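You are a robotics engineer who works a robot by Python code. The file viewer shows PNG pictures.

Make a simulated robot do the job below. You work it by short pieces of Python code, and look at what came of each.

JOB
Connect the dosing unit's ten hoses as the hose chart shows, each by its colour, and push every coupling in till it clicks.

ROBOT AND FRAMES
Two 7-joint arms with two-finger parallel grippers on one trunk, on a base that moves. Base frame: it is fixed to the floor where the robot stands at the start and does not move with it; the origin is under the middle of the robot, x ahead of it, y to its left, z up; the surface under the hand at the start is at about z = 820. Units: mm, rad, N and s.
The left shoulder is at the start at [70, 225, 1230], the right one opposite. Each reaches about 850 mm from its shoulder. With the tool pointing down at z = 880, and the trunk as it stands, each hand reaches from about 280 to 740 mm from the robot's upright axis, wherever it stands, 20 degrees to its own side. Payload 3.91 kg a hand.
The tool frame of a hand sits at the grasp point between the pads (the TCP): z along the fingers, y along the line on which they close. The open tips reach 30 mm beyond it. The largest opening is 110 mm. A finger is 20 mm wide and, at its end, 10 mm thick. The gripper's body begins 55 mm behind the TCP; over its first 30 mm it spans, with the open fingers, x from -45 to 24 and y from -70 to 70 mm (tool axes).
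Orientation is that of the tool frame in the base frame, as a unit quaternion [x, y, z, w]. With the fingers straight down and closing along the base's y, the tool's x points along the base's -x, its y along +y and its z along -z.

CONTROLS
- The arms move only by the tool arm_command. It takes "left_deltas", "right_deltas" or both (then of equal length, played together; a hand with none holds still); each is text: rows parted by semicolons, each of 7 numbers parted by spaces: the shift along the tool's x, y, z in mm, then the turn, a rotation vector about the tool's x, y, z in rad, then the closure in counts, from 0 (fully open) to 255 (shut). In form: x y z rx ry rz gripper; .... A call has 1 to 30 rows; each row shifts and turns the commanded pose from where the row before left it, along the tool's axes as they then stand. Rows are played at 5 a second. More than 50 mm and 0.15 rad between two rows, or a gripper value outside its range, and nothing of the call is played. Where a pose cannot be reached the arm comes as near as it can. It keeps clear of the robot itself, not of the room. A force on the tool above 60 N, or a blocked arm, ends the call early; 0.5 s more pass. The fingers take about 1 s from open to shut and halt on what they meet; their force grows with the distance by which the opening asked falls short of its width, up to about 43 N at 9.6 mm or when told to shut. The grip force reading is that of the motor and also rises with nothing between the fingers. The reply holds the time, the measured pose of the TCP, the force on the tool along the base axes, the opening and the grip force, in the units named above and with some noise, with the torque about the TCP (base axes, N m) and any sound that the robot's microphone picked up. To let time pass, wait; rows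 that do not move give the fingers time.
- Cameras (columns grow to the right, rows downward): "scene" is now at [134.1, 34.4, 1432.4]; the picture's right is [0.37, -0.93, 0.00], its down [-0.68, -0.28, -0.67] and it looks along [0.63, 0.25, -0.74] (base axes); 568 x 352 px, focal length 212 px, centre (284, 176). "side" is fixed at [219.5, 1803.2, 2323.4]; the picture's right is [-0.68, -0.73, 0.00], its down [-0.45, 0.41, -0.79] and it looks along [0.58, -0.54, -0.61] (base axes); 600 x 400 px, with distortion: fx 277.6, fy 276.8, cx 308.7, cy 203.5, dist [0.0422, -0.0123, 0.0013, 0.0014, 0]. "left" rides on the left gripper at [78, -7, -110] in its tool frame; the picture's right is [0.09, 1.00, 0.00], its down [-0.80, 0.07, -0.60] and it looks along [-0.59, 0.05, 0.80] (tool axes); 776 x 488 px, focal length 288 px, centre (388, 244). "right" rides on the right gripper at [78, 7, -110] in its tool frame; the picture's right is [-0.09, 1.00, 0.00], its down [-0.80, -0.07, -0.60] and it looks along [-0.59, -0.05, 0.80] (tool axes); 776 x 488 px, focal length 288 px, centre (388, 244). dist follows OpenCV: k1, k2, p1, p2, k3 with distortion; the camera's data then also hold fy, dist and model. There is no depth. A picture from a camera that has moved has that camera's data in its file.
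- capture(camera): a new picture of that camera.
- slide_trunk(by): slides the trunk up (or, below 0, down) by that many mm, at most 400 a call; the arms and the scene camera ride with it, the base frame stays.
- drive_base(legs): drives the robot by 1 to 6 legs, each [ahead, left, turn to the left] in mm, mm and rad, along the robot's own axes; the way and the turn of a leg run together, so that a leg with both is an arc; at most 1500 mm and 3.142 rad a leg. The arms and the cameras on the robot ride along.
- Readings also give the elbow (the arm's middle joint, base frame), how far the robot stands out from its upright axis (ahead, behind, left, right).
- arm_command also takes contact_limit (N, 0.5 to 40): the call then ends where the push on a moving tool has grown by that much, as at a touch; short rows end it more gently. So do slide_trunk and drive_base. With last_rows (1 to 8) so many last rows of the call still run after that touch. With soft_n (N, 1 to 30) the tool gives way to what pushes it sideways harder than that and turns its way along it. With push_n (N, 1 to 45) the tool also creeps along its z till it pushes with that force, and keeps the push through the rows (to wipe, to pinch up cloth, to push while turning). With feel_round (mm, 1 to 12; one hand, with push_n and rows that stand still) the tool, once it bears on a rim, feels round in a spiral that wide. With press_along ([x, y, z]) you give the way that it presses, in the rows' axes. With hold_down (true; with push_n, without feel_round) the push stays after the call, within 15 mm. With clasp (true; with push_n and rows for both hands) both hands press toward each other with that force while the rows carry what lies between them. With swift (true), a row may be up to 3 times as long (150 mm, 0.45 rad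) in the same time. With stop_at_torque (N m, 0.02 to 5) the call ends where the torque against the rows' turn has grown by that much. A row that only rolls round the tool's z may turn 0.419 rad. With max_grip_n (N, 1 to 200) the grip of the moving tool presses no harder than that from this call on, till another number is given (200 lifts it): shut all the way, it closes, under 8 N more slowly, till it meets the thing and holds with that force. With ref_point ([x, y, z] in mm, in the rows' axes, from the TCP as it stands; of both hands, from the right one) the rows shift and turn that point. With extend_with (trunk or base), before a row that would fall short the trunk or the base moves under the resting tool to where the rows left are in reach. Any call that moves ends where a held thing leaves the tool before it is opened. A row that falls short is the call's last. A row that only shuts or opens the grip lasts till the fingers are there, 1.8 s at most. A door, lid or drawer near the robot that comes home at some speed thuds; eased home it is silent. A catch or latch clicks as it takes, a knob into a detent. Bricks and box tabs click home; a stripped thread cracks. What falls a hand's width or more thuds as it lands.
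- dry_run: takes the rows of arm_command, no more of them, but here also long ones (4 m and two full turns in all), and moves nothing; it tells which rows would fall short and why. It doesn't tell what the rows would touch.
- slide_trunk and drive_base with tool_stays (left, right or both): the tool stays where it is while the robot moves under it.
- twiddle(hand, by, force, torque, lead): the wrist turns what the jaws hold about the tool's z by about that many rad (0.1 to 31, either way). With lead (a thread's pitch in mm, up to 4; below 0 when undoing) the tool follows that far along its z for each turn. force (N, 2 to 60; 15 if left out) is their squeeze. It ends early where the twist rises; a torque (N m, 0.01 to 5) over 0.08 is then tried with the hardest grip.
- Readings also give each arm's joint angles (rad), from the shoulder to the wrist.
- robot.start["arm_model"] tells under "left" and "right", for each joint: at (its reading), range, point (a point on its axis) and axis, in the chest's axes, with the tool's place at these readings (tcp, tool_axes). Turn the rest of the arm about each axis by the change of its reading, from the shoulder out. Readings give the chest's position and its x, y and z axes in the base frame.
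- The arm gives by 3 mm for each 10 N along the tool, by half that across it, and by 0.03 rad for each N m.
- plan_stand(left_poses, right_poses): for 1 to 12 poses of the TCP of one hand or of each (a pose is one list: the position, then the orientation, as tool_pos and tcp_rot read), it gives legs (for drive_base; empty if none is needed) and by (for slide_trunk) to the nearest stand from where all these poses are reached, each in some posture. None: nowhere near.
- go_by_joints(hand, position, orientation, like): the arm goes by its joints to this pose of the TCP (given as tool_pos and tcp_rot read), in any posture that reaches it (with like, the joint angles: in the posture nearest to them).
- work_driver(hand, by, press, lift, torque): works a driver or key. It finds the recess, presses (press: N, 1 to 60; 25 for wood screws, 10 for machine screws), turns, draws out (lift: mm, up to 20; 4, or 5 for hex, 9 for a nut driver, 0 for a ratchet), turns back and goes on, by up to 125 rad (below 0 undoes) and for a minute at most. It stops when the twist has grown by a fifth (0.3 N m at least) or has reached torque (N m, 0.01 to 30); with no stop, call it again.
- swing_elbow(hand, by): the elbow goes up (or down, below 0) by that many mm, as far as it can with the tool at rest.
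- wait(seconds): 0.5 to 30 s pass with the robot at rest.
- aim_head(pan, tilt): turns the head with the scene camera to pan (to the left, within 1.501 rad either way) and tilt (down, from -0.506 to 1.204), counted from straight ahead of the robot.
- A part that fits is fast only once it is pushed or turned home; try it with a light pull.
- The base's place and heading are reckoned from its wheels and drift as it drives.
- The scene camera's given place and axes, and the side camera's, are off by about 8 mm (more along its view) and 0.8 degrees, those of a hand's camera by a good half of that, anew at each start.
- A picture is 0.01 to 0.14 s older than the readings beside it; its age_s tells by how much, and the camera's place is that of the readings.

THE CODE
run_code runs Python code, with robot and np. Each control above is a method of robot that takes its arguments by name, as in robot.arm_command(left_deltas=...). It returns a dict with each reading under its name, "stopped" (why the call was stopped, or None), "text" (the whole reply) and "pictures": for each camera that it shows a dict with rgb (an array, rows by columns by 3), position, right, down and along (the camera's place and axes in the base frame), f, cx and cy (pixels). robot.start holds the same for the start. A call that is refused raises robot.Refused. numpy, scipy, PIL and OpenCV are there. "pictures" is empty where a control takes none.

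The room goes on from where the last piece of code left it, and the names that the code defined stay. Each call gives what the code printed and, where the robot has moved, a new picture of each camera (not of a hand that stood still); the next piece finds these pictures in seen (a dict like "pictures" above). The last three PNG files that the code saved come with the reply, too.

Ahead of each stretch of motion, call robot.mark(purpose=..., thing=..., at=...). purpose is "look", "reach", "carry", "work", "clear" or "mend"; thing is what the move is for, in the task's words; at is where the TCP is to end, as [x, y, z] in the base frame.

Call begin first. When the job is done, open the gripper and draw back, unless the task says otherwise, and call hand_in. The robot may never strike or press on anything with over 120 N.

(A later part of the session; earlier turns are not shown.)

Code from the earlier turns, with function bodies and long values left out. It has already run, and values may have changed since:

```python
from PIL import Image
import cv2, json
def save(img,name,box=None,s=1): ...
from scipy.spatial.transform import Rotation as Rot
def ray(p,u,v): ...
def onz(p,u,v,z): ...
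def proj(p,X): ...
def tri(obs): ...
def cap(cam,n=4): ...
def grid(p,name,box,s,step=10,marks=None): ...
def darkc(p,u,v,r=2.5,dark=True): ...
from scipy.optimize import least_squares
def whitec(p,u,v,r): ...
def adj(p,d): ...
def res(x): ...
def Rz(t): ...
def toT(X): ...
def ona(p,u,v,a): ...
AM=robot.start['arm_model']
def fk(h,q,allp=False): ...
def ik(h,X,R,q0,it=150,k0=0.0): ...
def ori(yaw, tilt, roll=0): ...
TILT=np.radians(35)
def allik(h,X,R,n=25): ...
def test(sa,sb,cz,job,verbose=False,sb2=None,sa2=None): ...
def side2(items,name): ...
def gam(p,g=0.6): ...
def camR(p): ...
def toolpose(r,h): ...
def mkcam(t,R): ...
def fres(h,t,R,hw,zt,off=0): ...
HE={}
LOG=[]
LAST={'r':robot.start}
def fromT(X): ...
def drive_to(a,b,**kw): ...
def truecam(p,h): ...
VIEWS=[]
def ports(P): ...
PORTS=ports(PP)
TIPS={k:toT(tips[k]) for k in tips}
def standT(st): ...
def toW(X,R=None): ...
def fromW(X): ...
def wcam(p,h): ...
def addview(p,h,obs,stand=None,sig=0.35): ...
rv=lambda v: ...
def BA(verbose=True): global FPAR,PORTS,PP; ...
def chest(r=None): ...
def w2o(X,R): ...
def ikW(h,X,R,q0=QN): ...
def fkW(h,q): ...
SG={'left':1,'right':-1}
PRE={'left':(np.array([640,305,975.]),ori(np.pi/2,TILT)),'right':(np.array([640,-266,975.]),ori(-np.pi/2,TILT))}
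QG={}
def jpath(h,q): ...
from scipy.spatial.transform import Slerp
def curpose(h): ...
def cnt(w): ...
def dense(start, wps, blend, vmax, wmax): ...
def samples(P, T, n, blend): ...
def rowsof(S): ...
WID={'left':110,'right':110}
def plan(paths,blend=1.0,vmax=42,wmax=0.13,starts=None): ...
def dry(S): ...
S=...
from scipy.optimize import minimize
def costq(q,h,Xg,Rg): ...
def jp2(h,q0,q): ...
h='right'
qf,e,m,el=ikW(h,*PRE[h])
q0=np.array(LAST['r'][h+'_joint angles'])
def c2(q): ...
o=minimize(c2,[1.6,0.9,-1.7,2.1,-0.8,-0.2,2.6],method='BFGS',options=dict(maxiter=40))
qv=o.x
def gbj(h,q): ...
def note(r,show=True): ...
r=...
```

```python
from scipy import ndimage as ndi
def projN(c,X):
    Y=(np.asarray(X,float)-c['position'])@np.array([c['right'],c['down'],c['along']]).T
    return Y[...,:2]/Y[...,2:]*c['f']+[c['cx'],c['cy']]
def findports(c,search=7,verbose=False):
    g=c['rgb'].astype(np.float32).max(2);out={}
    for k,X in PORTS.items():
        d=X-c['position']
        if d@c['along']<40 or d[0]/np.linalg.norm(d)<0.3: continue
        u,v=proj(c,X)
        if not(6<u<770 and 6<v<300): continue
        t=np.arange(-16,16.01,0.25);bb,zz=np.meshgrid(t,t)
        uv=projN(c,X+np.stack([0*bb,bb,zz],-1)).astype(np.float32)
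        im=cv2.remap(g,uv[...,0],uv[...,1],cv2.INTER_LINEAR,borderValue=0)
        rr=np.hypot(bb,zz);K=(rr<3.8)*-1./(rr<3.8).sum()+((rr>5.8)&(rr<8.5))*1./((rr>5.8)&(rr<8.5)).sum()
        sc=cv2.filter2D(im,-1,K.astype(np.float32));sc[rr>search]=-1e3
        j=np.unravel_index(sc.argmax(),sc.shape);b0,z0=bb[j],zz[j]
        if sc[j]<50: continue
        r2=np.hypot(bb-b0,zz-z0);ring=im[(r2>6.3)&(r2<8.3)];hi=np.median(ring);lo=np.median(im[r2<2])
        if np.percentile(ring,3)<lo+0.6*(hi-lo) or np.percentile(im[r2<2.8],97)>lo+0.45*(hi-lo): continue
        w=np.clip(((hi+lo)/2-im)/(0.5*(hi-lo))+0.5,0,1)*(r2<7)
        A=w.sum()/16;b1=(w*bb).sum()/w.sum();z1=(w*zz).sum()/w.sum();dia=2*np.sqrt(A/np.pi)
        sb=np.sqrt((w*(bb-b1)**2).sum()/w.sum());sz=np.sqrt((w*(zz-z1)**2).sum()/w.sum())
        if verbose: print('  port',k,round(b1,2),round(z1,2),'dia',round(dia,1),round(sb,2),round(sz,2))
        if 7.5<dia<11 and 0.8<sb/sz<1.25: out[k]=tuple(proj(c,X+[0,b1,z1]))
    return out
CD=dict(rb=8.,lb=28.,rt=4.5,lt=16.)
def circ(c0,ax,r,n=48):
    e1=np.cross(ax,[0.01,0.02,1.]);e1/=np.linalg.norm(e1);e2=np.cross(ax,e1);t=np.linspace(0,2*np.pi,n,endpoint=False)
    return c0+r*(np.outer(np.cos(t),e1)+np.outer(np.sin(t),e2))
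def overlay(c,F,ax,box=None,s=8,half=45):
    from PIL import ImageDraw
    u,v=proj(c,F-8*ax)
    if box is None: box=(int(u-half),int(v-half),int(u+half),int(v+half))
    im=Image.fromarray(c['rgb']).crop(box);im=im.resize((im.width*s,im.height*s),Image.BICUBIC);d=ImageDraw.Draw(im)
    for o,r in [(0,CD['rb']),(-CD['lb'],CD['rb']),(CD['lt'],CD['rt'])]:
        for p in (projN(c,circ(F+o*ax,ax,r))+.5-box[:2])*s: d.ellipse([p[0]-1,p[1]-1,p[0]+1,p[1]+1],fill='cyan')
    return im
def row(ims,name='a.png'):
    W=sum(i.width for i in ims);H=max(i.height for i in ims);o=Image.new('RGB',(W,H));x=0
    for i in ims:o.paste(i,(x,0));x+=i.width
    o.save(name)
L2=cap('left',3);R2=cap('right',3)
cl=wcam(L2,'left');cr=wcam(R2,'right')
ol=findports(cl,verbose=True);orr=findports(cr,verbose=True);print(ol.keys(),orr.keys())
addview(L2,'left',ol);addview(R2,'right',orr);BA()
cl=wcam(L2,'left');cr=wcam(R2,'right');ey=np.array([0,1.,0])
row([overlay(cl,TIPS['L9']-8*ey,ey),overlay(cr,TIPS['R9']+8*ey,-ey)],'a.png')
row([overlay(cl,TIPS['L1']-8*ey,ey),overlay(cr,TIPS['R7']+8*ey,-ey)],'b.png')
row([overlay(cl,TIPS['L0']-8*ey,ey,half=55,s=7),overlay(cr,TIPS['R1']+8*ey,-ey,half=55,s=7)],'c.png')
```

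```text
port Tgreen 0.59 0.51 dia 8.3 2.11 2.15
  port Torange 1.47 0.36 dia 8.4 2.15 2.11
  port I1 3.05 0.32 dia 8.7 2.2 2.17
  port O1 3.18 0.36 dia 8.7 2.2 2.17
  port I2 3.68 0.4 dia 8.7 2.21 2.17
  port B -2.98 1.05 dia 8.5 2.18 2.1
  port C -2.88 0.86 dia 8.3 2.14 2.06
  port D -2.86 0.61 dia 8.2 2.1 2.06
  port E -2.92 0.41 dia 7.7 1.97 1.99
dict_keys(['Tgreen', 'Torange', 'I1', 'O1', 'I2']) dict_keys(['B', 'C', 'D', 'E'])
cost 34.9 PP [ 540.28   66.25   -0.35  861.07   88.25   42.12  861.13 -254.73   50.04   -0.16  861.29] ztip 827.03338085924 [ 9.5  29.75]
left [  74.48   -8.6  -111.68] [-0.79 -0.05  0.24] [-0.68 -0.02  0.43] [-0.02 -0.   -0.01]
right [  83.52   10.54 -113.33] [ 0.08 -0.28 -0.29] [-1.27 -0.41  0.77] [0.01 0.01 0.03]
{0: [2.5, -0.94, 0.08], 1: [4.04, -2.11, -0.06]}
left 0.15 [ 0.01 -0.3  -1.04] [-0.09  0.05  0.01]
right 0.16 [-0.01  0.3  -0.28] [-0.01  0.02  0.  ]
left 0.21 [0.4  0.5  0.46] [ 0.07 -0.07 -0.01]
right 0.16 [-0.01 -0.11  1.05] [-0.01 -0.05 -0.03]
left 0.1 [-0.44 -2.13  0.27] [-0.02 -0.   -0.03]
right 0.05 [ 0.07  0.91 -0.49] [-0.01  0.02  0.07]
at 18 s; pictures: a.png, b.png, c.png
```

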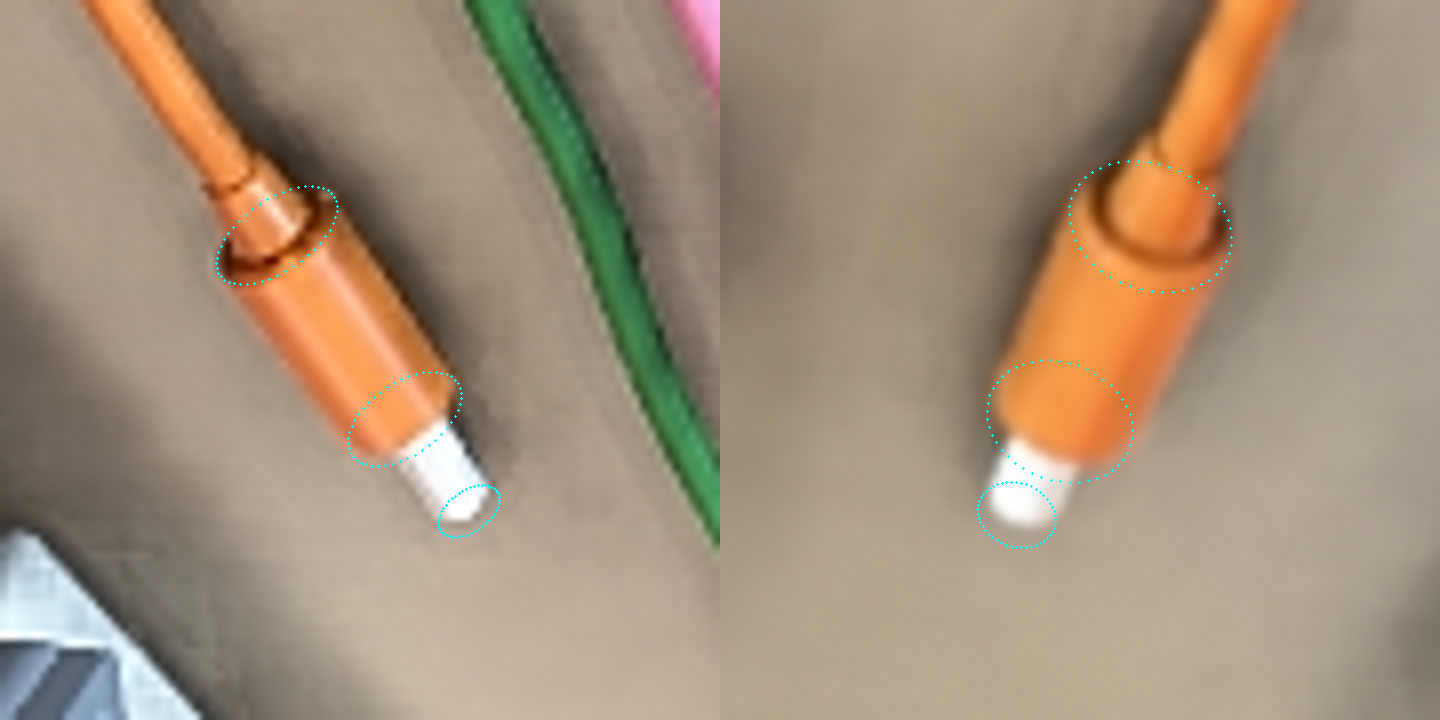

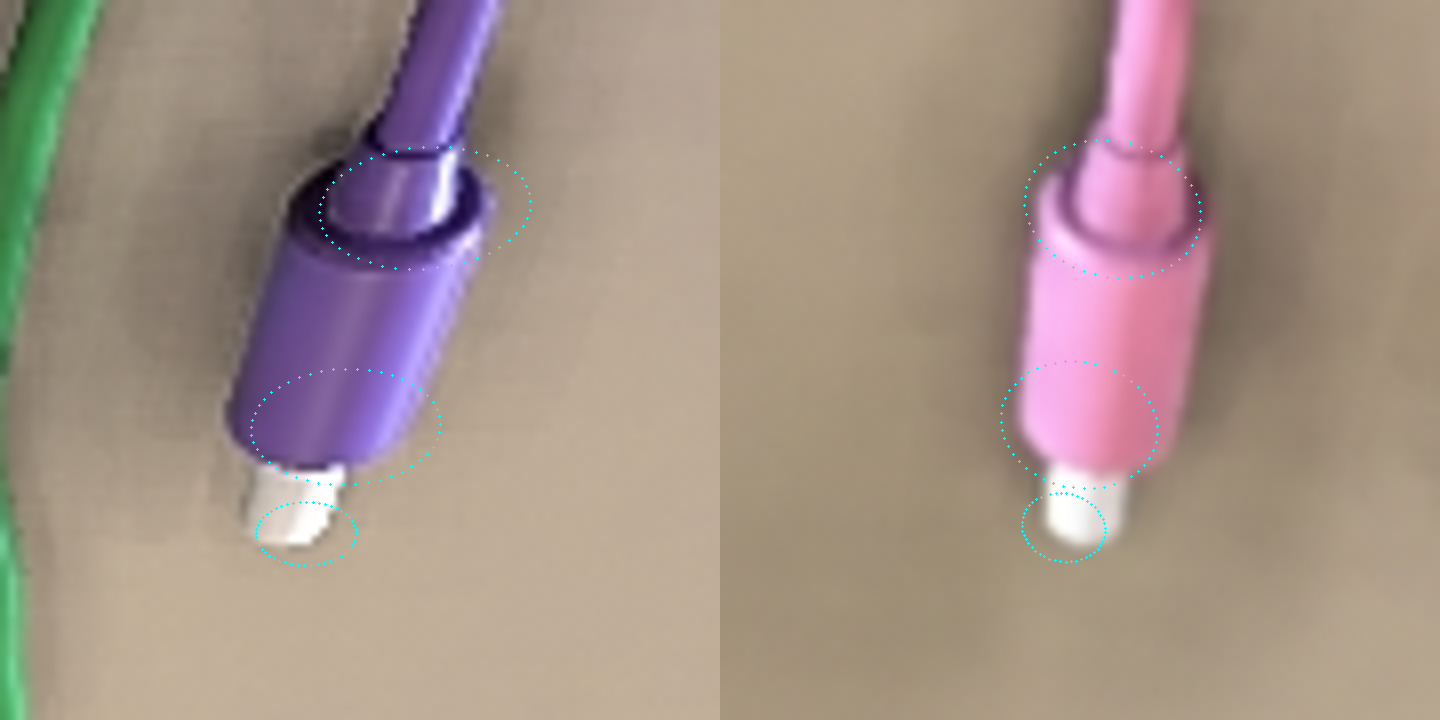

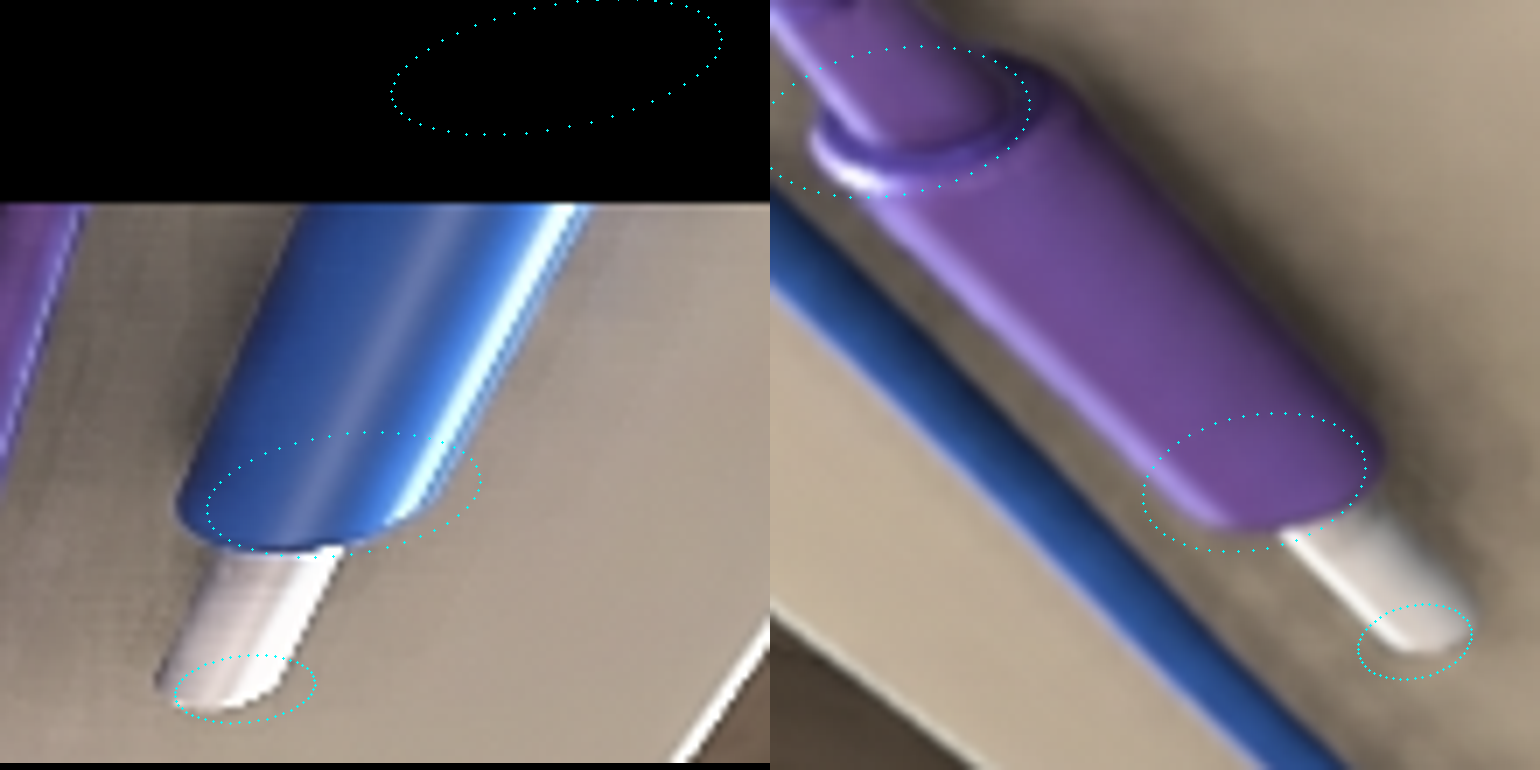

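```python
OFF={'left':np.zeros(3),'right':np.zeros(3)}  # seen pose minus reported pose, latest local value
OFF['left']=VIEWS[-2]['d'][:3].copy();OFF['right']=VIEWS[-1]['d'][:3].copy()
CMD={}
def run(S,show=True,**kw):
    rows={h:rowsof(s) for h,s in S.items()};n=len(next(iter(rows.values())))
    for i in range(0,n,30):
        r=robot.arm_command(**{h+'_deltas':'; '.join(v[i:i+30]) for h,v in rows.items()},**kw)
        if r['stopped']: break
    for h,s in S.items(): WID[h]=s[-1][2];CMD[h]=s[-1][:2]
    return note(r,show if len(S)>1 or not show else next(iter(S)))
ZG=820+30.3+1.5
G={h:TIPS[E+'9']*[1,1,0]+[0,-SG[h]*38.5,ZG] for h,E in [('left','L'),('right','R')]}
paths={h:[(G[h]-OFF[h]+[-15,-SG[h]*8,55],ori(SG[h]*np.radians(87),TILT),28),(G[h]-OFF[h]+[0,0,25],ori(SG[h]*np.pi/2,TILT),28,0.7)] for h in G}
S=plan(paths);print(len(S['left']),dry(S)['text'])
robot.mark(purpose='reach',thing='orange hose couplings',at=fromW(G['left']).tolist())
r=run(S)
for h in G:
    X,R=curpose(h);print(h,X-CMD[h][0],np.degrees(Rot.from_matrix(R@CMD[h][1].T).as_rotvec()))
```

```text
8 every row is in reach
t 19.8 stopped: None
  > left joints allow a turn about the tool's z of: [2.094, -2.094]
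  > right joints allow a turn about the tool's z of: [2.967, -6.283]
  left [699.  335.1 878.5] F [ 0.3 -0.4 -0.1] w 28.3 g 0.0 q [ 0.47  0.29 -0.68  1.26 -0.17 -1.79  2.21]
  right [ 699.9 -297.6  878. ] F [ 0.5 -0.2  0.9] w 27.5 g 0.1 q [ 0.35  0.5  -0.5   1.3   0.3  -1.61  1.59]
left [ 1.21 -1.63  0.45] [ 0.21 -0.12 -0.04]
right [ 0.22 -0.6   0.57] [-0.18  0.12  0.22]
at 20 s; pictures: scene, right, left, side
```

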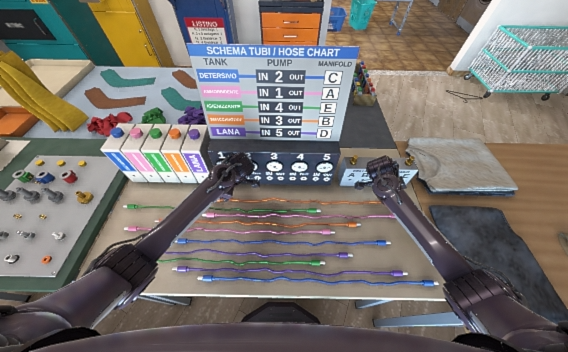

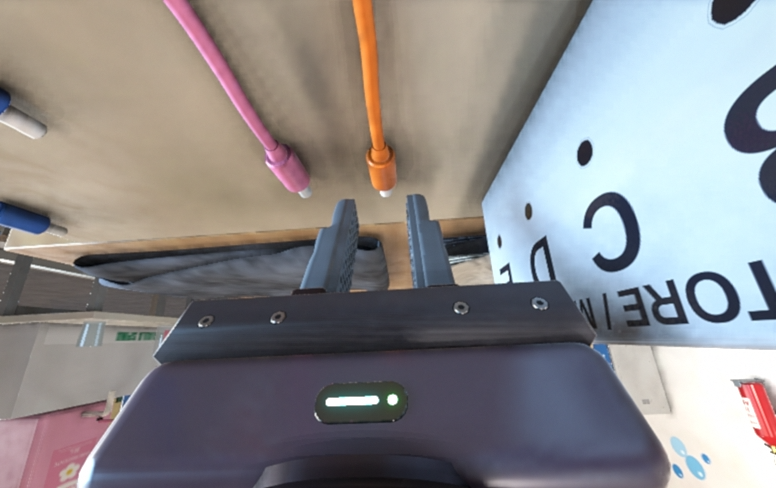

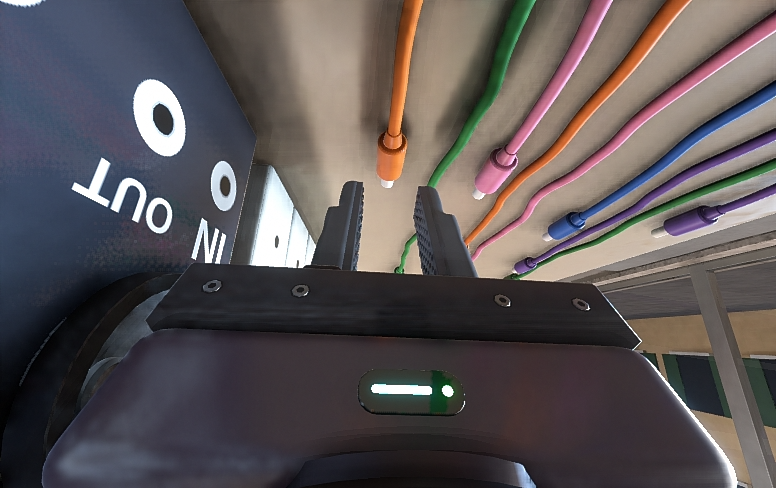

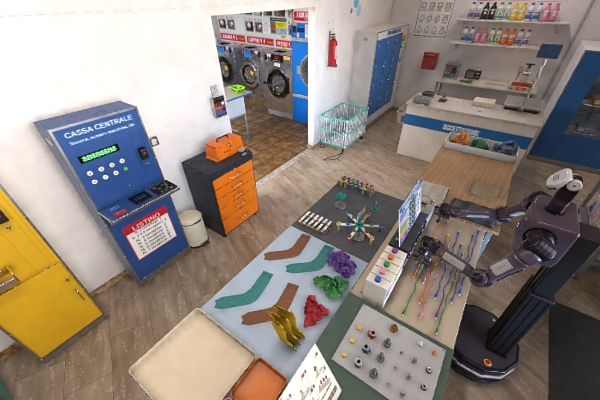

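```python
from scipy.spatial import ConvexHull
from matplotlib.path import Path as MPath
```

```text
Traceback (most recent call last):
  File "code21", line 3, in <module>
    from matplotlib.path import Path as MPath
ModuleNotFoundError: No module named 'matplotlib'
at 20 s; pictures: none, as the robot has not moved
```

```python
from scipy.spatial import ConvexHull
def axof(yaw,pit): return np.array([np.cos(yaw)*np.cos(pit),np.sin(yaw)*np.cos(pit),np.sin(pit)])
CD=dict(rb=8.,lb=28.,rt=4.2,lt=15.)
def rings(D):
    return ([(0,D['rb']-0.7),(-0.7,D['rb']),(-D['lb']+0.7,D['rb']),(-D['lb'],D['rb']-0.7)],[(0,D['rt']),(D['lt']-1,D['rt']),(D['lt'],D['rt']-1)],[(-D['lb'],6.),(-D['lb']-9,4.8),(-D['lb']-25,4.8)])
def pts3(F,ax,rg): return np.concatenate([circ(F+o*ax,ax,r,60) for o,r in rg])
def silh(c,F,ax,D):
    out=[];hl=[]
    for rg in rings(D):
        P=projN(c,pts3(F,ax,rg));H=ConvexHull(P);hl.append((P,H))
    ins=lambda H,p,m:(p@H.equations[:,:2].T+H.equations[:,2]).max(1)<m
    for j in (0,1):
        P,H=hl[j];vs=H.vertices;acc=0
        for a,b in zip(vs,np.roll(vs,-1)):
            e=P[b]-P[a];L=np.linalg.norm(e);n=np.array([e[1],-e[0]])/L
            while acc<L:
                t=acc/L;p=(P[a]+t*e)[None];acc+=1.2
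                if j==0 and ins(hl[2][1],p,1.5)[0]: continue
                if j==1 and ins(hl[0][1],p,1.5)[0]: continue
                out.append((j,a,b,t,n))
            acc-=L
    return out
def feat(c):
    lab=cv2.cvtColor(c['rgb'].astype(np.float32)/255,cv2.COLOR_RGB2Lab);return lab
def evalS(c,F,ax,D,Sm):
    PP_=[projN(c,pts3(F,ax,rg)) for rg in rings(D)[:2]]
    return np.array([PP_[j][a]*(1-t)+PP_[j][b]*t for j,a,b,t,n in Sm])
def edges(lab,P,N,J,Rr):
    t=np.arange(-Rr-1,Rr+1.01,0.25);uv=(P[:,None]+t[None,:,None]*N[:,None]).astype(np.float32)
    pr=cv2.remap(lab,uv[...,0],uv[...,1],cv2.INTER_LINEAR,borderMode=cv2.BORDER_REPLICATE)
    g=ndi.gaussian_filter1d(pr,2.5,axis=1,order=1)*4
    ch=ndi.gaussian_filter1d(np.hypot(pr[...,1],pr[...,2]),2.5,axis=1,order=1)*4
    gb=np.sqrt((0.45*g[...,0])**2+g[...,1]**2+g[...,2]**2)*np.where(ch<0.5,1,0.3)
    gt=np.sqrt(g[...,0]**2+g[...,1]**2+g[...,2]**2)
    m=np.where(J[:,None]==0,gb,gt)[:,4:-4];t=t[4:-4]
    k=(m*np.exp(-t**2/(2*(1.2*Rr)**2))).argmax(1);off=[]
    for i,kk in enumerate(k):
        s=slice(max(kk-3,0),kk+4);w=np.clip(m[i,s]-0.7*m[i,kk],0,None)+1e-9;off.append((w*t[s]).sum()/w.sum())
    st=m[np.arange(len(k)),k]
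    return np.array(off),np.clip(st/5,0,1)*((k>0)&(k<len(t)-1))
def fitc(c,x0,sig,D=None,Rs=(5,3,2,2),freeD=False):
    # x: F(3),yaw,pitch ; prior sig
    D=dict(D or CD);x0=np.array(x0,float);x=x0.copy();lab=feat(c);keys=['rb','lb','rt','lt'];d0=np.array([D[k] for k in keys])
    if freeD: x=np.r_[x,d0]
    gD=lambda x:dict(zip(keys,x[5:])) if freeD else D
    for Rr in Rs:
        Sm=silh(c,x[:3],axof(*x[3:5]),gD(x));P=evalS(c,x[:3],axof(*x[3:5]),gD(x),Sm);N=np.array([s[4] for s in Sm]);J=np.array([s[0] for s in Sm])
        off,w=edges(lab,P,N,J,Rr);E=P+off[:,None]*N;w=w*(E[:,1]>2)
        def f(x):
            e=((evalS(c,x[:3],axof(*x[3:5]),gD(x),Sm)-E)*N).sum(1)*w
            e=np.sign(e)*np.sqrt(np.log1p((e/(0.25*Rr))**2))*0.25*Rr/0.6
            return np.r_[e,(x[:5]-x0)/sig,(x[5:]-d0)/1.5 if freeD else []]
        x=least_squares(f,x,max_nfev=12,x_scale=np.r_[1,1,1,.03,.03,[1]*4 if freeD else []]).x
    e=((evalS(c,x[:3],axof(*x[3:5]),gD(x),Sm)-E)*N).sum(1)
    return x,dict(E=E[w>0.3],P=evalS(c,x[:3],axof(*x[3:5]),gD(x),Sm),inl=float(np.mean((np.abs(e)<0.7)&(w>0.3))))
def show(c,info,s=7,half=50,extra=None,cen=None):
    from PIL import ImageDraw
    u,v=info['P'].mean(0) if cen is None else cen;box=(int(u-half),int(v-half),int(u+half),int(v+half))
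    im=Image.fromarray(c['rgb']).crop(box);im=im.resize((im.width*s,im.height*s),Image.BICUBIC);d=ImageDraw.Draw(im)
    for p in (info['P']+.5-box[:2])*s: d.ellipse([p[0]-1,p[1]-1,p[0]+1,p[1]+1],fill='cyan')
    if extra is not None:
        for p in (np.array(extra)+.5-box[:2])*s: d.ellipse([p[0]-1,p[1]-1,p[0]+1,p[1]+1],fill='red')
    return im
L3=cap('left',3);R3=cap('right',3);ims=[]
for h,p,E in [('left',L3,'L'),('right',R3,'R'),('left',L2,'L'),('right',R2,'R')]:
    c=wcam(p,h);F=TIPS[E+'9']-SG[h]*8*ey-OFF[h]
    x,info=fitc(c,[*F,SG[h]*np.pi/2,0],[5,5,0.3,0.1,0.003],freeD=True);print(h,x[:3],np.degrees(x[3:5]),x[5:],info['inl'],c['tool'][0]);ims.append(show(c,info,9,38))
    print(list(findports(c,verbose=True)))
row(ims[:2],'a.png');row(ims[2:],'b.png')
```

```text
left [701.02 362.77 826.74] [89.95 -0.01] [ 7.68 27.9   4.11 15.42] 1.0 [700.47 334.37 876.98]
  port Tpurple 2.33 0.85 dia 8.8 2.22 2.22
  port I1 2.29 0.72 dia 9.5 2.39 2.36
  port O1 2.11 0.79 dia 9.0 2.27 2.23
['Tpurple', 'I1', 'O1']
right [ 701.46 -323.84  827.49] [-89.96  -0.01] [ 7.84 26.62  4.13 15.91] 1.0 [ 699.99 -297.54  877.86]
  port C -0.88 1.74 dia 8.5 2.16 2.13
  port D -0.95 1.71 dia 8.5 2.13 2.15
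  port E -0.53 1.66 dia 8.0 2.05 2.07
['C', 'D', 'E']
left [698.9  363.47 826.75] [90.47  0.  ] [ 7.73 27.31  3.66 15.82] 0.9879518072289156 [577.54 307.03 963.63]
  port Tgreen 1.2 0.14 dia 8.4 2.13 2.16
  port Torange 1.69 -0.0 dia 8.5 2.18 2.12
  port I1 2.02 -0.04 dia 8.8 2.22 2.19
  port O1 2.14 0.0 dia 8.8 2.22 2.19
  port I2 2.27 0.06 dia 8.8 2.22 2.18
['Tgreen', 'Torange', 'I1', 'O1', 'I2']
right [ 699.56 -323.64  827.5 ] [-90.03  -0.  ] [ 7.78 26.24  4.06 15.77] 1.0 [ 629.16 -263.04  939.66]
  port B -1.07 0.64 dia 8.6 2.2 2.12
  port C -1.1 0.55 dia 8.4 2.15 2.07
  port D -1.19 0.41 dia 8.2 2.1 2.07
  port E -1.34 0.32 dia 7.7 1.97 2.0
['B', 'C', 'D', 'E']
at 20 s; pictures: a.png, b.png
```

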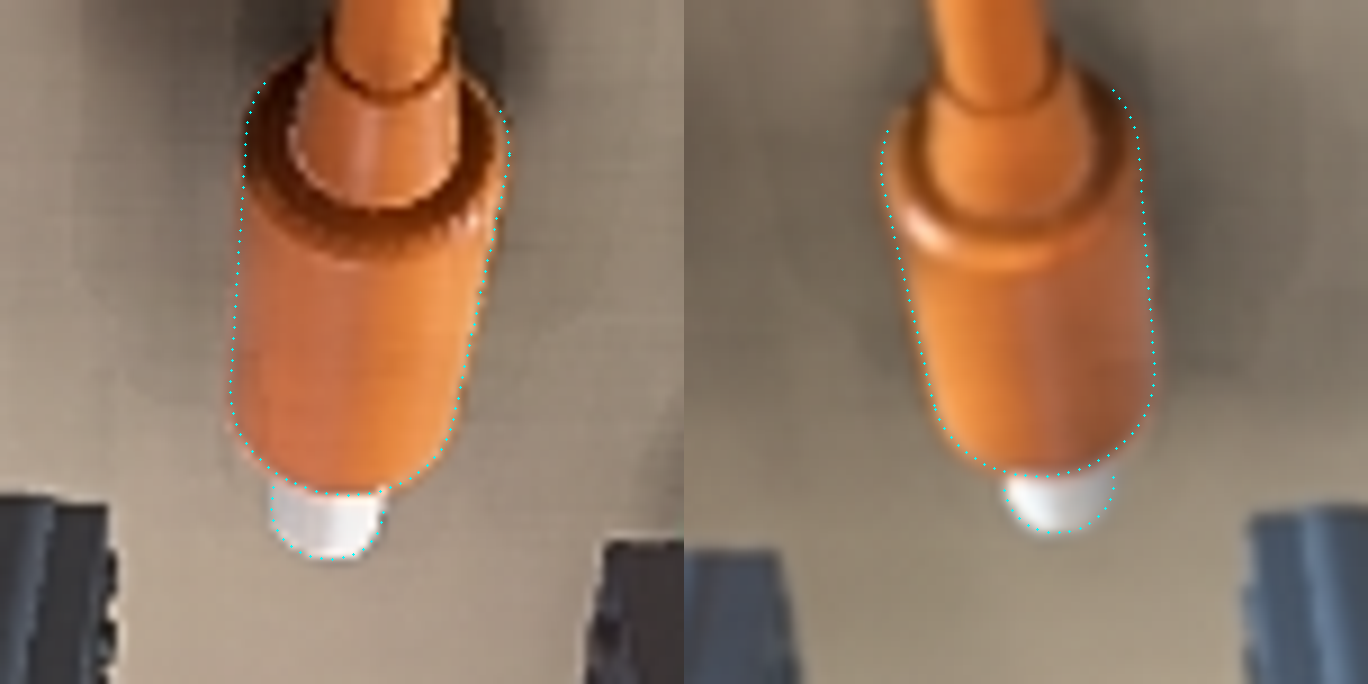

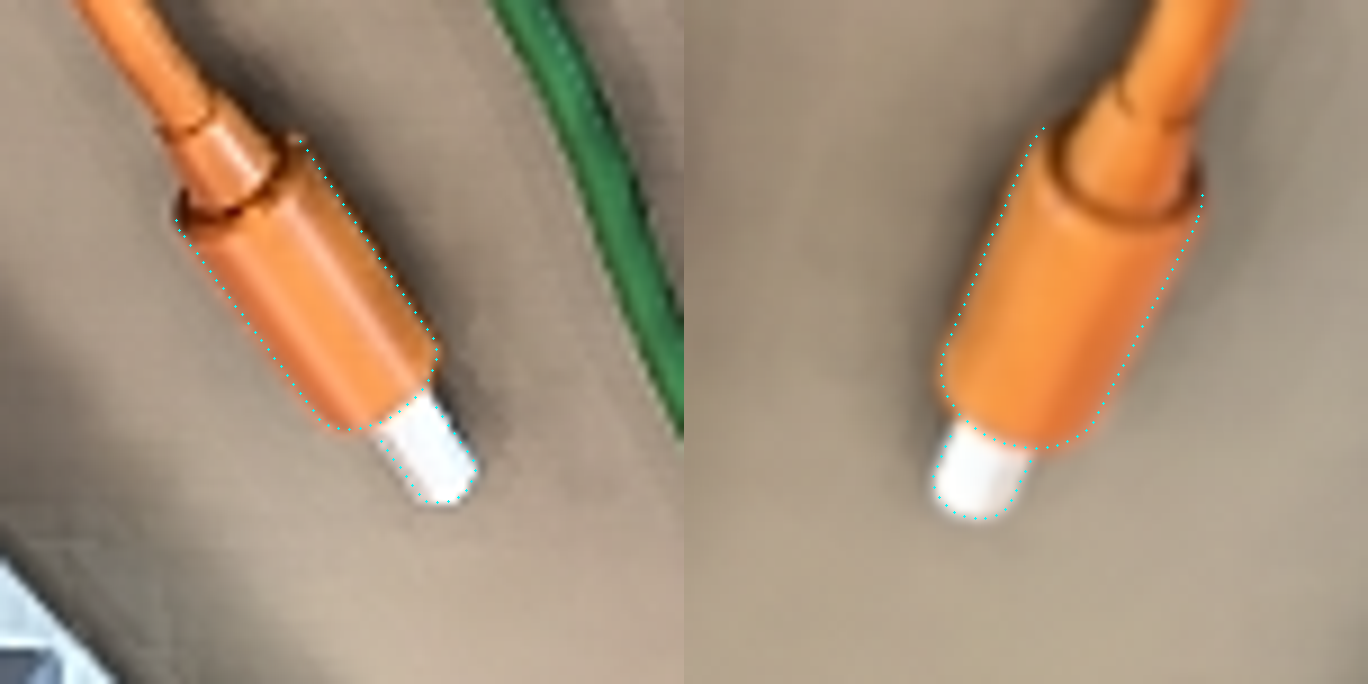

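```python
CD=dict(rb=7.8,lb=27.5,rt=4.1,lt=15.7)
addview(L3,'left',findports(wcam(L3,'left')));addview(R3,'right',findports(wcam(R3,'right')))
G={'left':np.array([700.8,332.3,0]),'right':np.array([701.1,-293.3,0])}
S={}
for h in G:
    X,R=curpose(h);Rg=ori(SG[h]*np.pi/2,TILT)
    S[h]=[(X,R,28)]+[(np.r_[X[:2]+(G[h][:2]-X[:2])*min(1,(i+1)/2),z],Rg,28) for i,z in enumerate([872,867,862,858,855.5,853.5,852,850.8,849.6,848.4,847.2,846])]
r=run(S,contact_limit=2.5)
for h in G: print(h,curpose(h)[0])
```

```text
t 22.6 stopped: stopped in row 11 (right hand): the force on the tool changed by as much as was asked; the commanded pose now lies on the row's line, as far along as the tool got
  > left joints allow a turn about the tool's z of: [6.283, -2.269]
  > right joints allow a turn about the tool's z of: [2.967, -6.283]
  > stopped in row 11 (right hand): the force on the tool changed by as much as was asked; the commanded pose now lies on the row's line, as far along as the tool got
  left [699.4 333.8 851.1] F [ 0.2 -0.1  0.3] w 28.3 g 0.2 q [ 0.48  0.27 -0.71  1.18 -0.15 -1.71  2.22]
  right [ 700.6 -292.4  850.5] F [0.5 0.1 0.1] w 27.5 g 0.1 q [ 0.36  0.45 -0.52  1.2   0.3  -1.54  1.61]
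left [702.37 332.78 850.23]
right [ 702.8  -292.64  849.7 ]
at 23 s; pictures: scene, right, left, side
```

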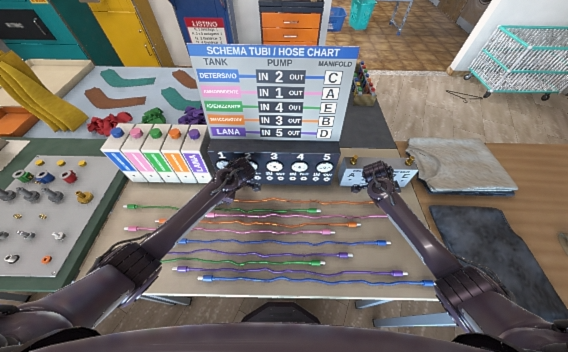

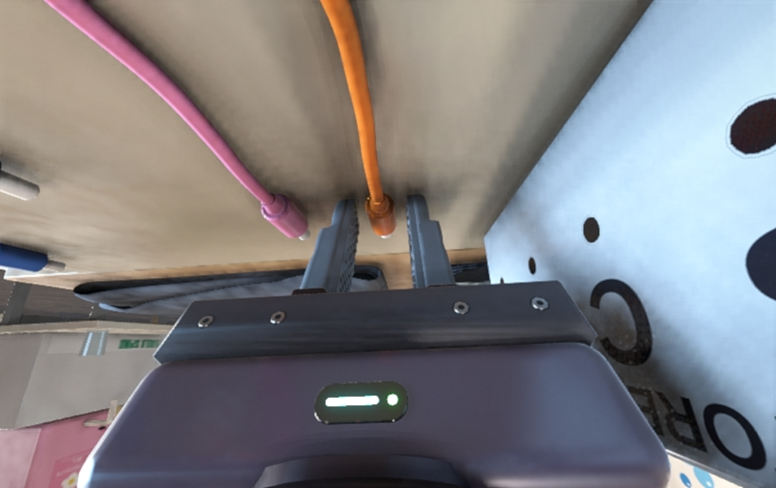

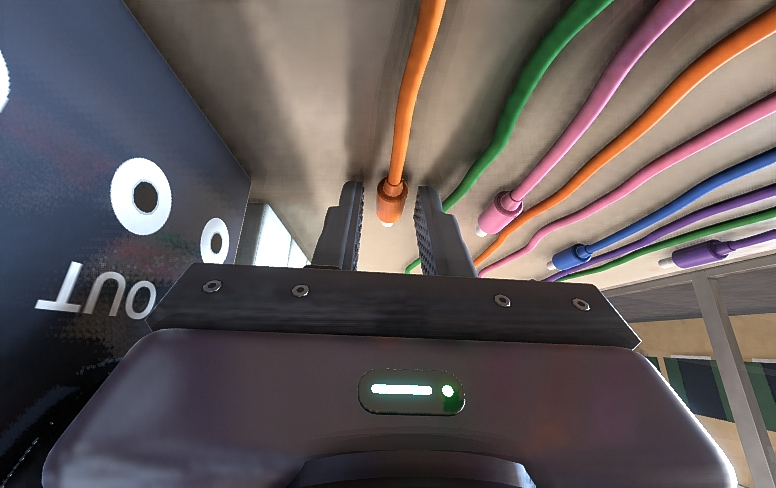

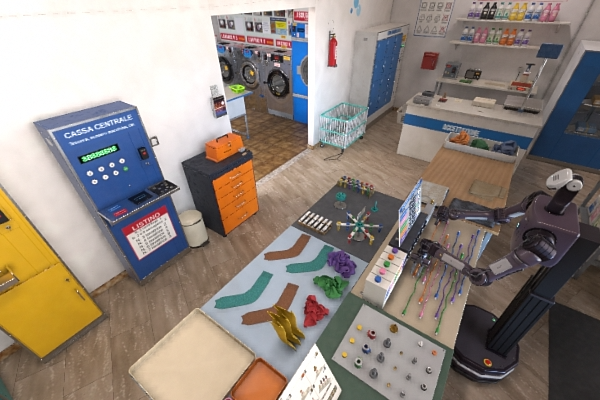

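```python
def grip(hs,w,n=1,show=True):
    t='; '.join(['0 0 0 0 0 0 %d'%cnt(w)]*n)
    for h in hs: WID[h]=w
    return note(robot.arm_command(**{h+'_deltas':t for h in hs}),show if len(hs)>1 or not show else hs[0])
def note(r,show=True):
    LOG.append(r);LAST['r']=r
    if show:
        print('t',r.get('time_s'),'stopped:',r['stopped'])
        known=['time_s','tool_pos','tcp_rot','contact_force','moment','width','grip_force','joint angles','elbow','trunk travel','robot x','stands out','chest','head pan','joints allow','stopped in row']
        for l in r['text'].split('\n'):
            if not any(k in l.split(':')[0] for k in known): print('  >',l)
        for h in ['left','right']:
            if h+'_tool_pos' in r and show in (True,h): print(' ',h,toW(r[h+'_tool_pos']).round(1),'F',toT(r[h+'_contact_force']).round(1),'w',r[h+'_width'],'g',r[h+'_grip_force'],*(['q',np.array(r[h+'_joint angles'])] if SHOWQ else []))
    return r
SHOWQ=True
r=grip(['left','right'],0)
# coupling in a tool-aligned frame: x along nominal coupling axis, z up
RT=ori(0,TILT)
def handcam(p,h):
    c=mkcam(RT@HE[h][0],RT@HE[h][1]);c['rgb']=p['rgb'];return c
INH={}
L4=cap('left',3);R4=cap('right',3);ims=[]
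for h,p in [('left',L4),('right',R4)]:
    c=handcam(p,h);x,info=fitc(c,[30.5,0,-22.7,0,0],[4,1,0.7,0.03,0.02]);INH[h]=x;print(h,x[:3],np.degrees(x[3:]),info['inl']);ims.append(show(c,info,9,38))
row(ims)
```

```text
t 23.4 stopped: None
  > left_mean force: [-0.15, 0.01, 0.09]
  > right_mean force: [0.22, 0.41, 0.17]
  left [698.2 333.7 852.2] F [ 0.1 -0.1 -0.2] w 14.1 g 42.8 q [ 0.48  0.28 -0.71  1.18 -0.15 -1.72  2.22]
  right [ 702.2 -292.8  850.2] F [ 0.6 -0.1  0.1] w 14.2 g 43.1 q [ 0.36  0.45 -0.51  1.2   0.3  -1.54  1.61]
left [ 30.37   0.22 -24.46] [0.27 0.59] 0.7731958762886598
right [ 33.01  -0.39 -23.64] [-0.51  0.81] 0.6511627906976745
at 23 s; pictures: scene, right, left, side, a.png
```

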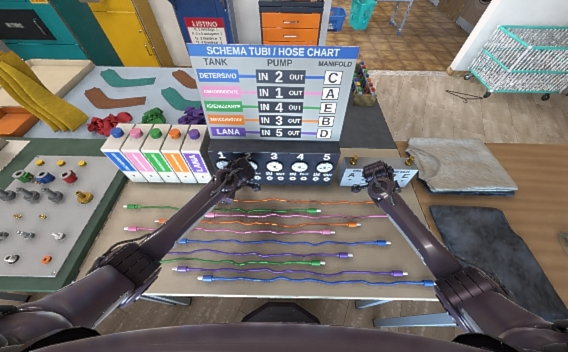

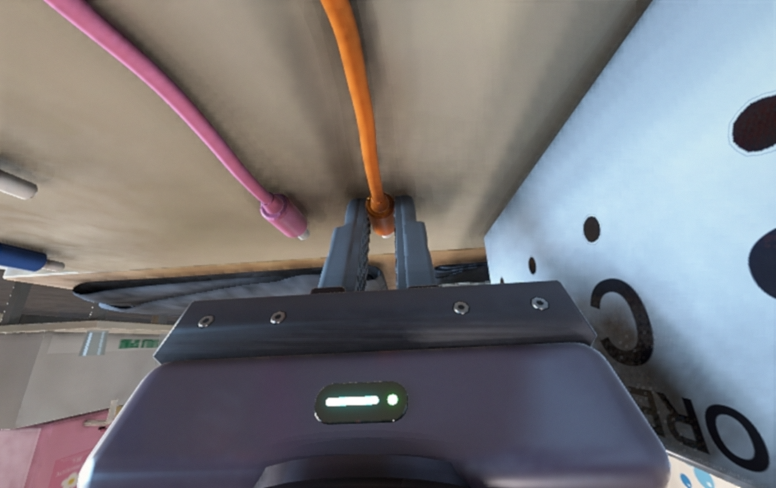

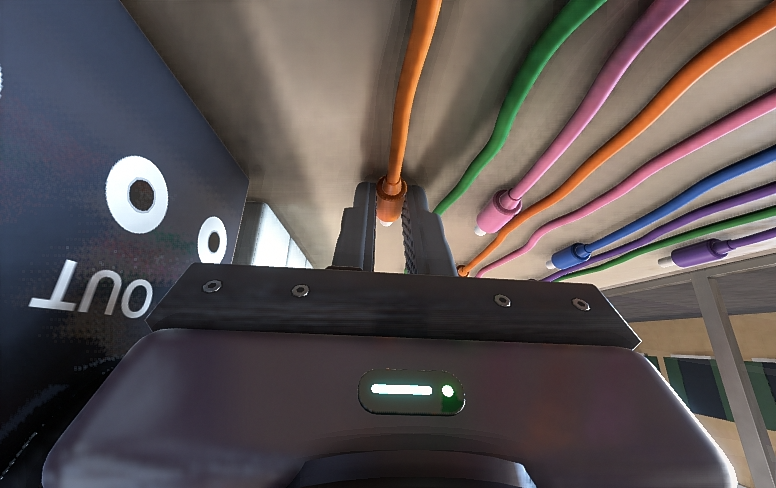

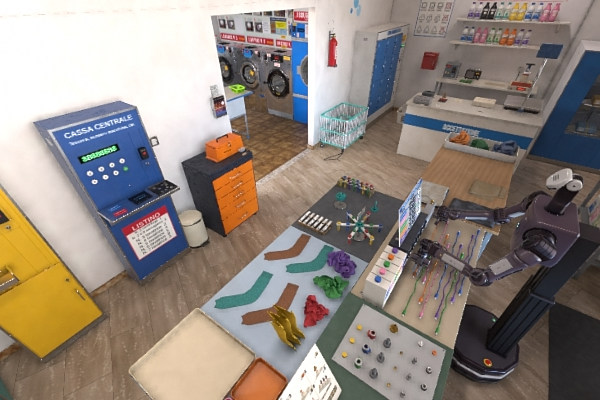

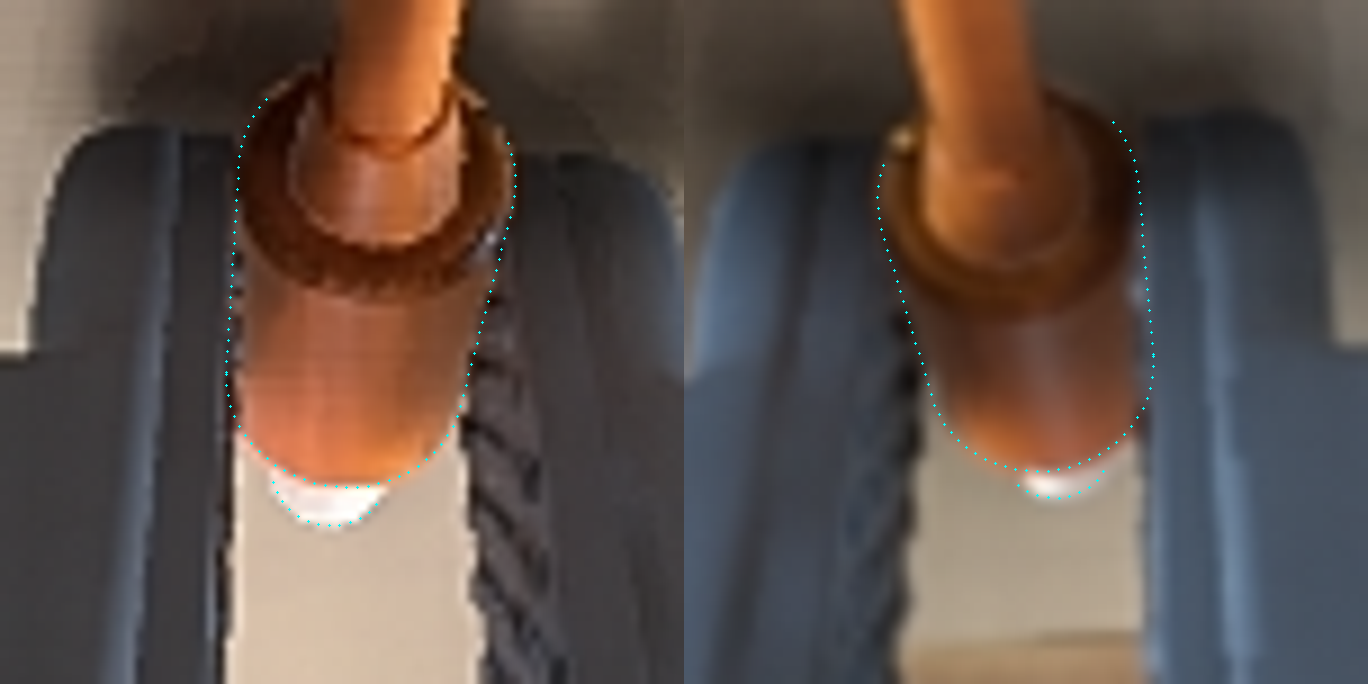

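```python
INH['left']=np.array([30.0,0.2,-24.2,0,0]);INH['right']=np.array([30.8,-0.3,-22.7,0,0])
def prepose(h,port,stand=25,low=3):
    return PORTS[port]-OFF[h]-INH[h][:3]-[CD['lt']+stand,0,low]
def carry_paths(pl,pr,lift=85,back=25):
    paths={}
    for h,port in [('left',pl),('right',pr)]:
        if port is None: continue
        X,R=curpose(h);E=prepose(h,port);ax=(R@RT.T)[:,0];yaw=np.arctan2(ax[1],ax[0])
        mid=(X+E)/2;mid[2]=X[2]+lift;mid[0]=min(mid[0],E[0]-back)
        p1=X+(E-X)*[0.1,0.08,0]+[0,0,38];p1[0]=min(p1[0],E[0]-back+5)
        p3=E+(X-E)*[0.1,0.06,0]+[-12,0,18]
        paths[h]=[(p1,ori(yaw*0.93,TILT),0,0.8),(mid,ori(yaw*0.5,TILT),0),(p3,ori(yaw*0.05,TILT),0),(E,ori(0,TILT),0,0.6)]
    return paths
S=plan(carry_paths('O3','B'));print(len(S['left']),dry(S)['text'])
robot.mark(purpose='carry',thing='orange hose to pump 3 OUT and manifold B',at=fromW(S['left'][-1][0]).tolist())
r=run(S)
```

```text
16 every row is in reach
t 26.9 stopped: None
  left [705.1 110.9 883.2] F [0.3 0.1 0. ] w 14.1 g 43.5 q [ 0.72  0.36 -1.3   1.48 -0.46 -1.11  1.72]
  right [ 702.9 -204.5  881.5] F [ 0.1  0.8 -0.8] w 14.2 g 43.0 q [-0.06  0.53 -0.09  1.68 -0.51 -0.84  0.82]
at 27 s; pictures: scene, right, left, side
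```

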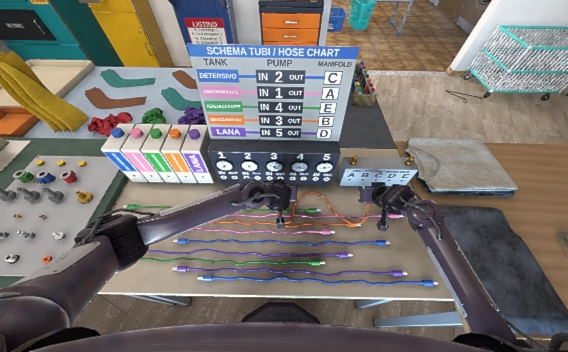

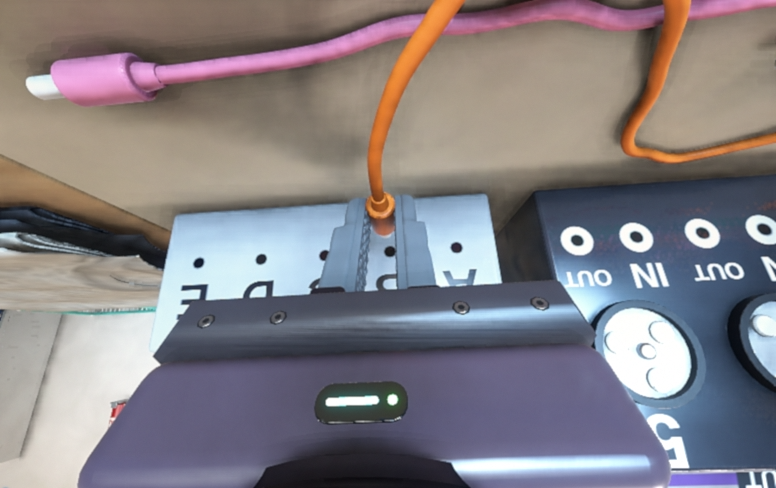

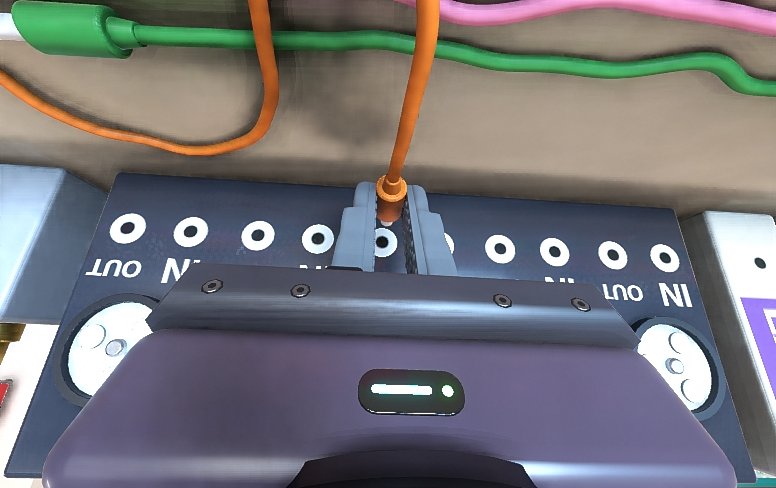

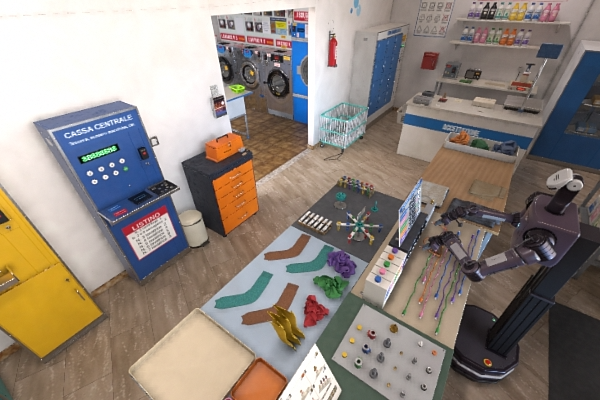

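```python
def shiftcam(c,d):
    Xt,Rt=c['tool'];R=rv(d[3:]);X2=Xt+d[:3]
    o=mkcam(X2+R@(c['position']-Xt),R@np.array([c['right'],c['down'],c['along']]).T);o['rgb']=c['rgb'];o['tool']=(X2,R@Rt);return o
def localize(p,h,search=7,verbose=True,sp=3.,extra=None):
    c0=wcam(p,h);d=np.r_[OFF[h],0,0,0]
    for it in range(2):
        ob=findports(shiftcam(c0,d),search if it==0 else 3)
        if extra: ob.update(extra)
        if not ob: print('NO PORTS',h);return shiftcam(c0,d),ob,d
        X=np.array([PORTS[k] for k in ob]);U=np.array(list(ob.values()))
        f=lambda d:np.r_[((projN(shiftcam(c0,d),X)-U)/0.25).ravel(),(d[:3]-OFF[h])/sp,d[3:]/0.0025]
        d=least_squares(f,d,loss='soft_l1',x_scale=[1,1,1,.005,.005,.005]).x
    c=shiftcam(c0,d)
    if verbose: print(h,'ports',list(ob),'d',d[:3].round(1),np.degrees(d[3:]),'rms',np.sqrt(((projN(c,X)-U)**2).mean()).round(2))
    return c,ob,d
L5=cap('left',3);R5=cap('right',3)
for h,p in [('left',L5),('right',R5)]:
    c,ob,d=localize(p,h);addview(p,h,ob,sig=0.25)
BA()
ims=[]
for h,p,port in [('left',L5,'O3'),('right',R5,'B')]:
    c,ob,d=localize(p,h);hc=handcam(p,h)
    x,info=fitc(hc,INH[h],[0.7,1,1.5,0.02,0.03]);print(h,x[:3],np.degrees(x[3:]),info['inl'])
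    Xt,Rt=c['tool'];Rh=Rt@RT.T;ax=Rh@axof(*x[3:]);tip=Xt+Rh@x[:3]+CD['lt']*ax
    print('  tip-port',tip-PORTS[port],'axis',ax)
    ims.append(show(hc,info,8,44,projN(c,circ(PORTS[port],np.array([1.,0,0]),4.3,24)),cen=(386,222)))
row(ims)
```

```text
left ports ['Tpurple', 'I1', 'O1', 'I2', 'O2', 'O3', 'I4', 'O4', 'I5', 'O5'] d [-1.  -1.3 -1.1] [ 0.01  0.   -0.2 ] rms 0.06
right ports ['I4', 'O4', 'I5', 'O5', 'A', 'B', 'C', 'D', 'E'] d [-0.9 -1.9 -1.3] [-0.08  0.   -0.07] rms 0.09
cost 46.9 PP [ 540.28   66.24   -0.26  861.34   88.26   42.13  861.32 -254.68   50.04   -0.22  861.42] ztip 827.2012550849789 [ 9.5  29.71]
left [  74.52   -8.57 -111.75] [-0.78 -0.06  0.26] [-0.86  0.01  0.51] [-0.03  0.   -0.03]
right [  83.56   10.56 -113.38] [ 0.08 -0.29 -0.29] [-1.47 -0.41  0.82] [0.   0.01 0.03]
{0: [2.59, -0.86, 0.08], 1: [3.99, -2.15, -0.08]}
left 0.09 [-0.43 -1.82  0.39] [-0.01 -0.01 -0.  ]
right 0.06 [ 0.2   0.86 -0.37] [-0.01  0.01  0.07]
left 0.07 [ 0.24 -1.39 -0.81] [0.02 0.01 0.01]
right 0.1 [ 0.1   0.82 -1.46] [-0.02  0.03  0.01]
left 0.05 [-0.72 -1.16 -0.93] [ 0.    0.01 -0.16]
right 0.08 [-0.51 -1.76 -1.17] [-0.07  0.   -0.05]
left ports ['Tpurple', 'I1', 'O1', 'I2', 'O2', 'O3', 'I4', 'O4', 'I5', 'O5'] d [-0.7 -1.1 -0.9] [-0.    0.   -0.17] rms 0.04
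left [ 30.35   0.24 -24.45] [0.6  0.66] 0.8144329896907216
  tip-port [-27.11   1.39  -5.26] axis [1.   0.01 0.01]
right ports ['O4', 'I5', 'O5', 'A', 'B', 'C', 'D', 'E'] d [-0.5 -1.8 -1.2] [-0.06  0.   -0.05] rms 0.08
right [ 31.45   0.01 -23.38] [-0.32 -1.07] 0.5487804878048781
  tip-port [-28.47  -0.93  -5.48] axis [ 1.   -0.   -0.01]
at 27 s; pictures: a.png
```

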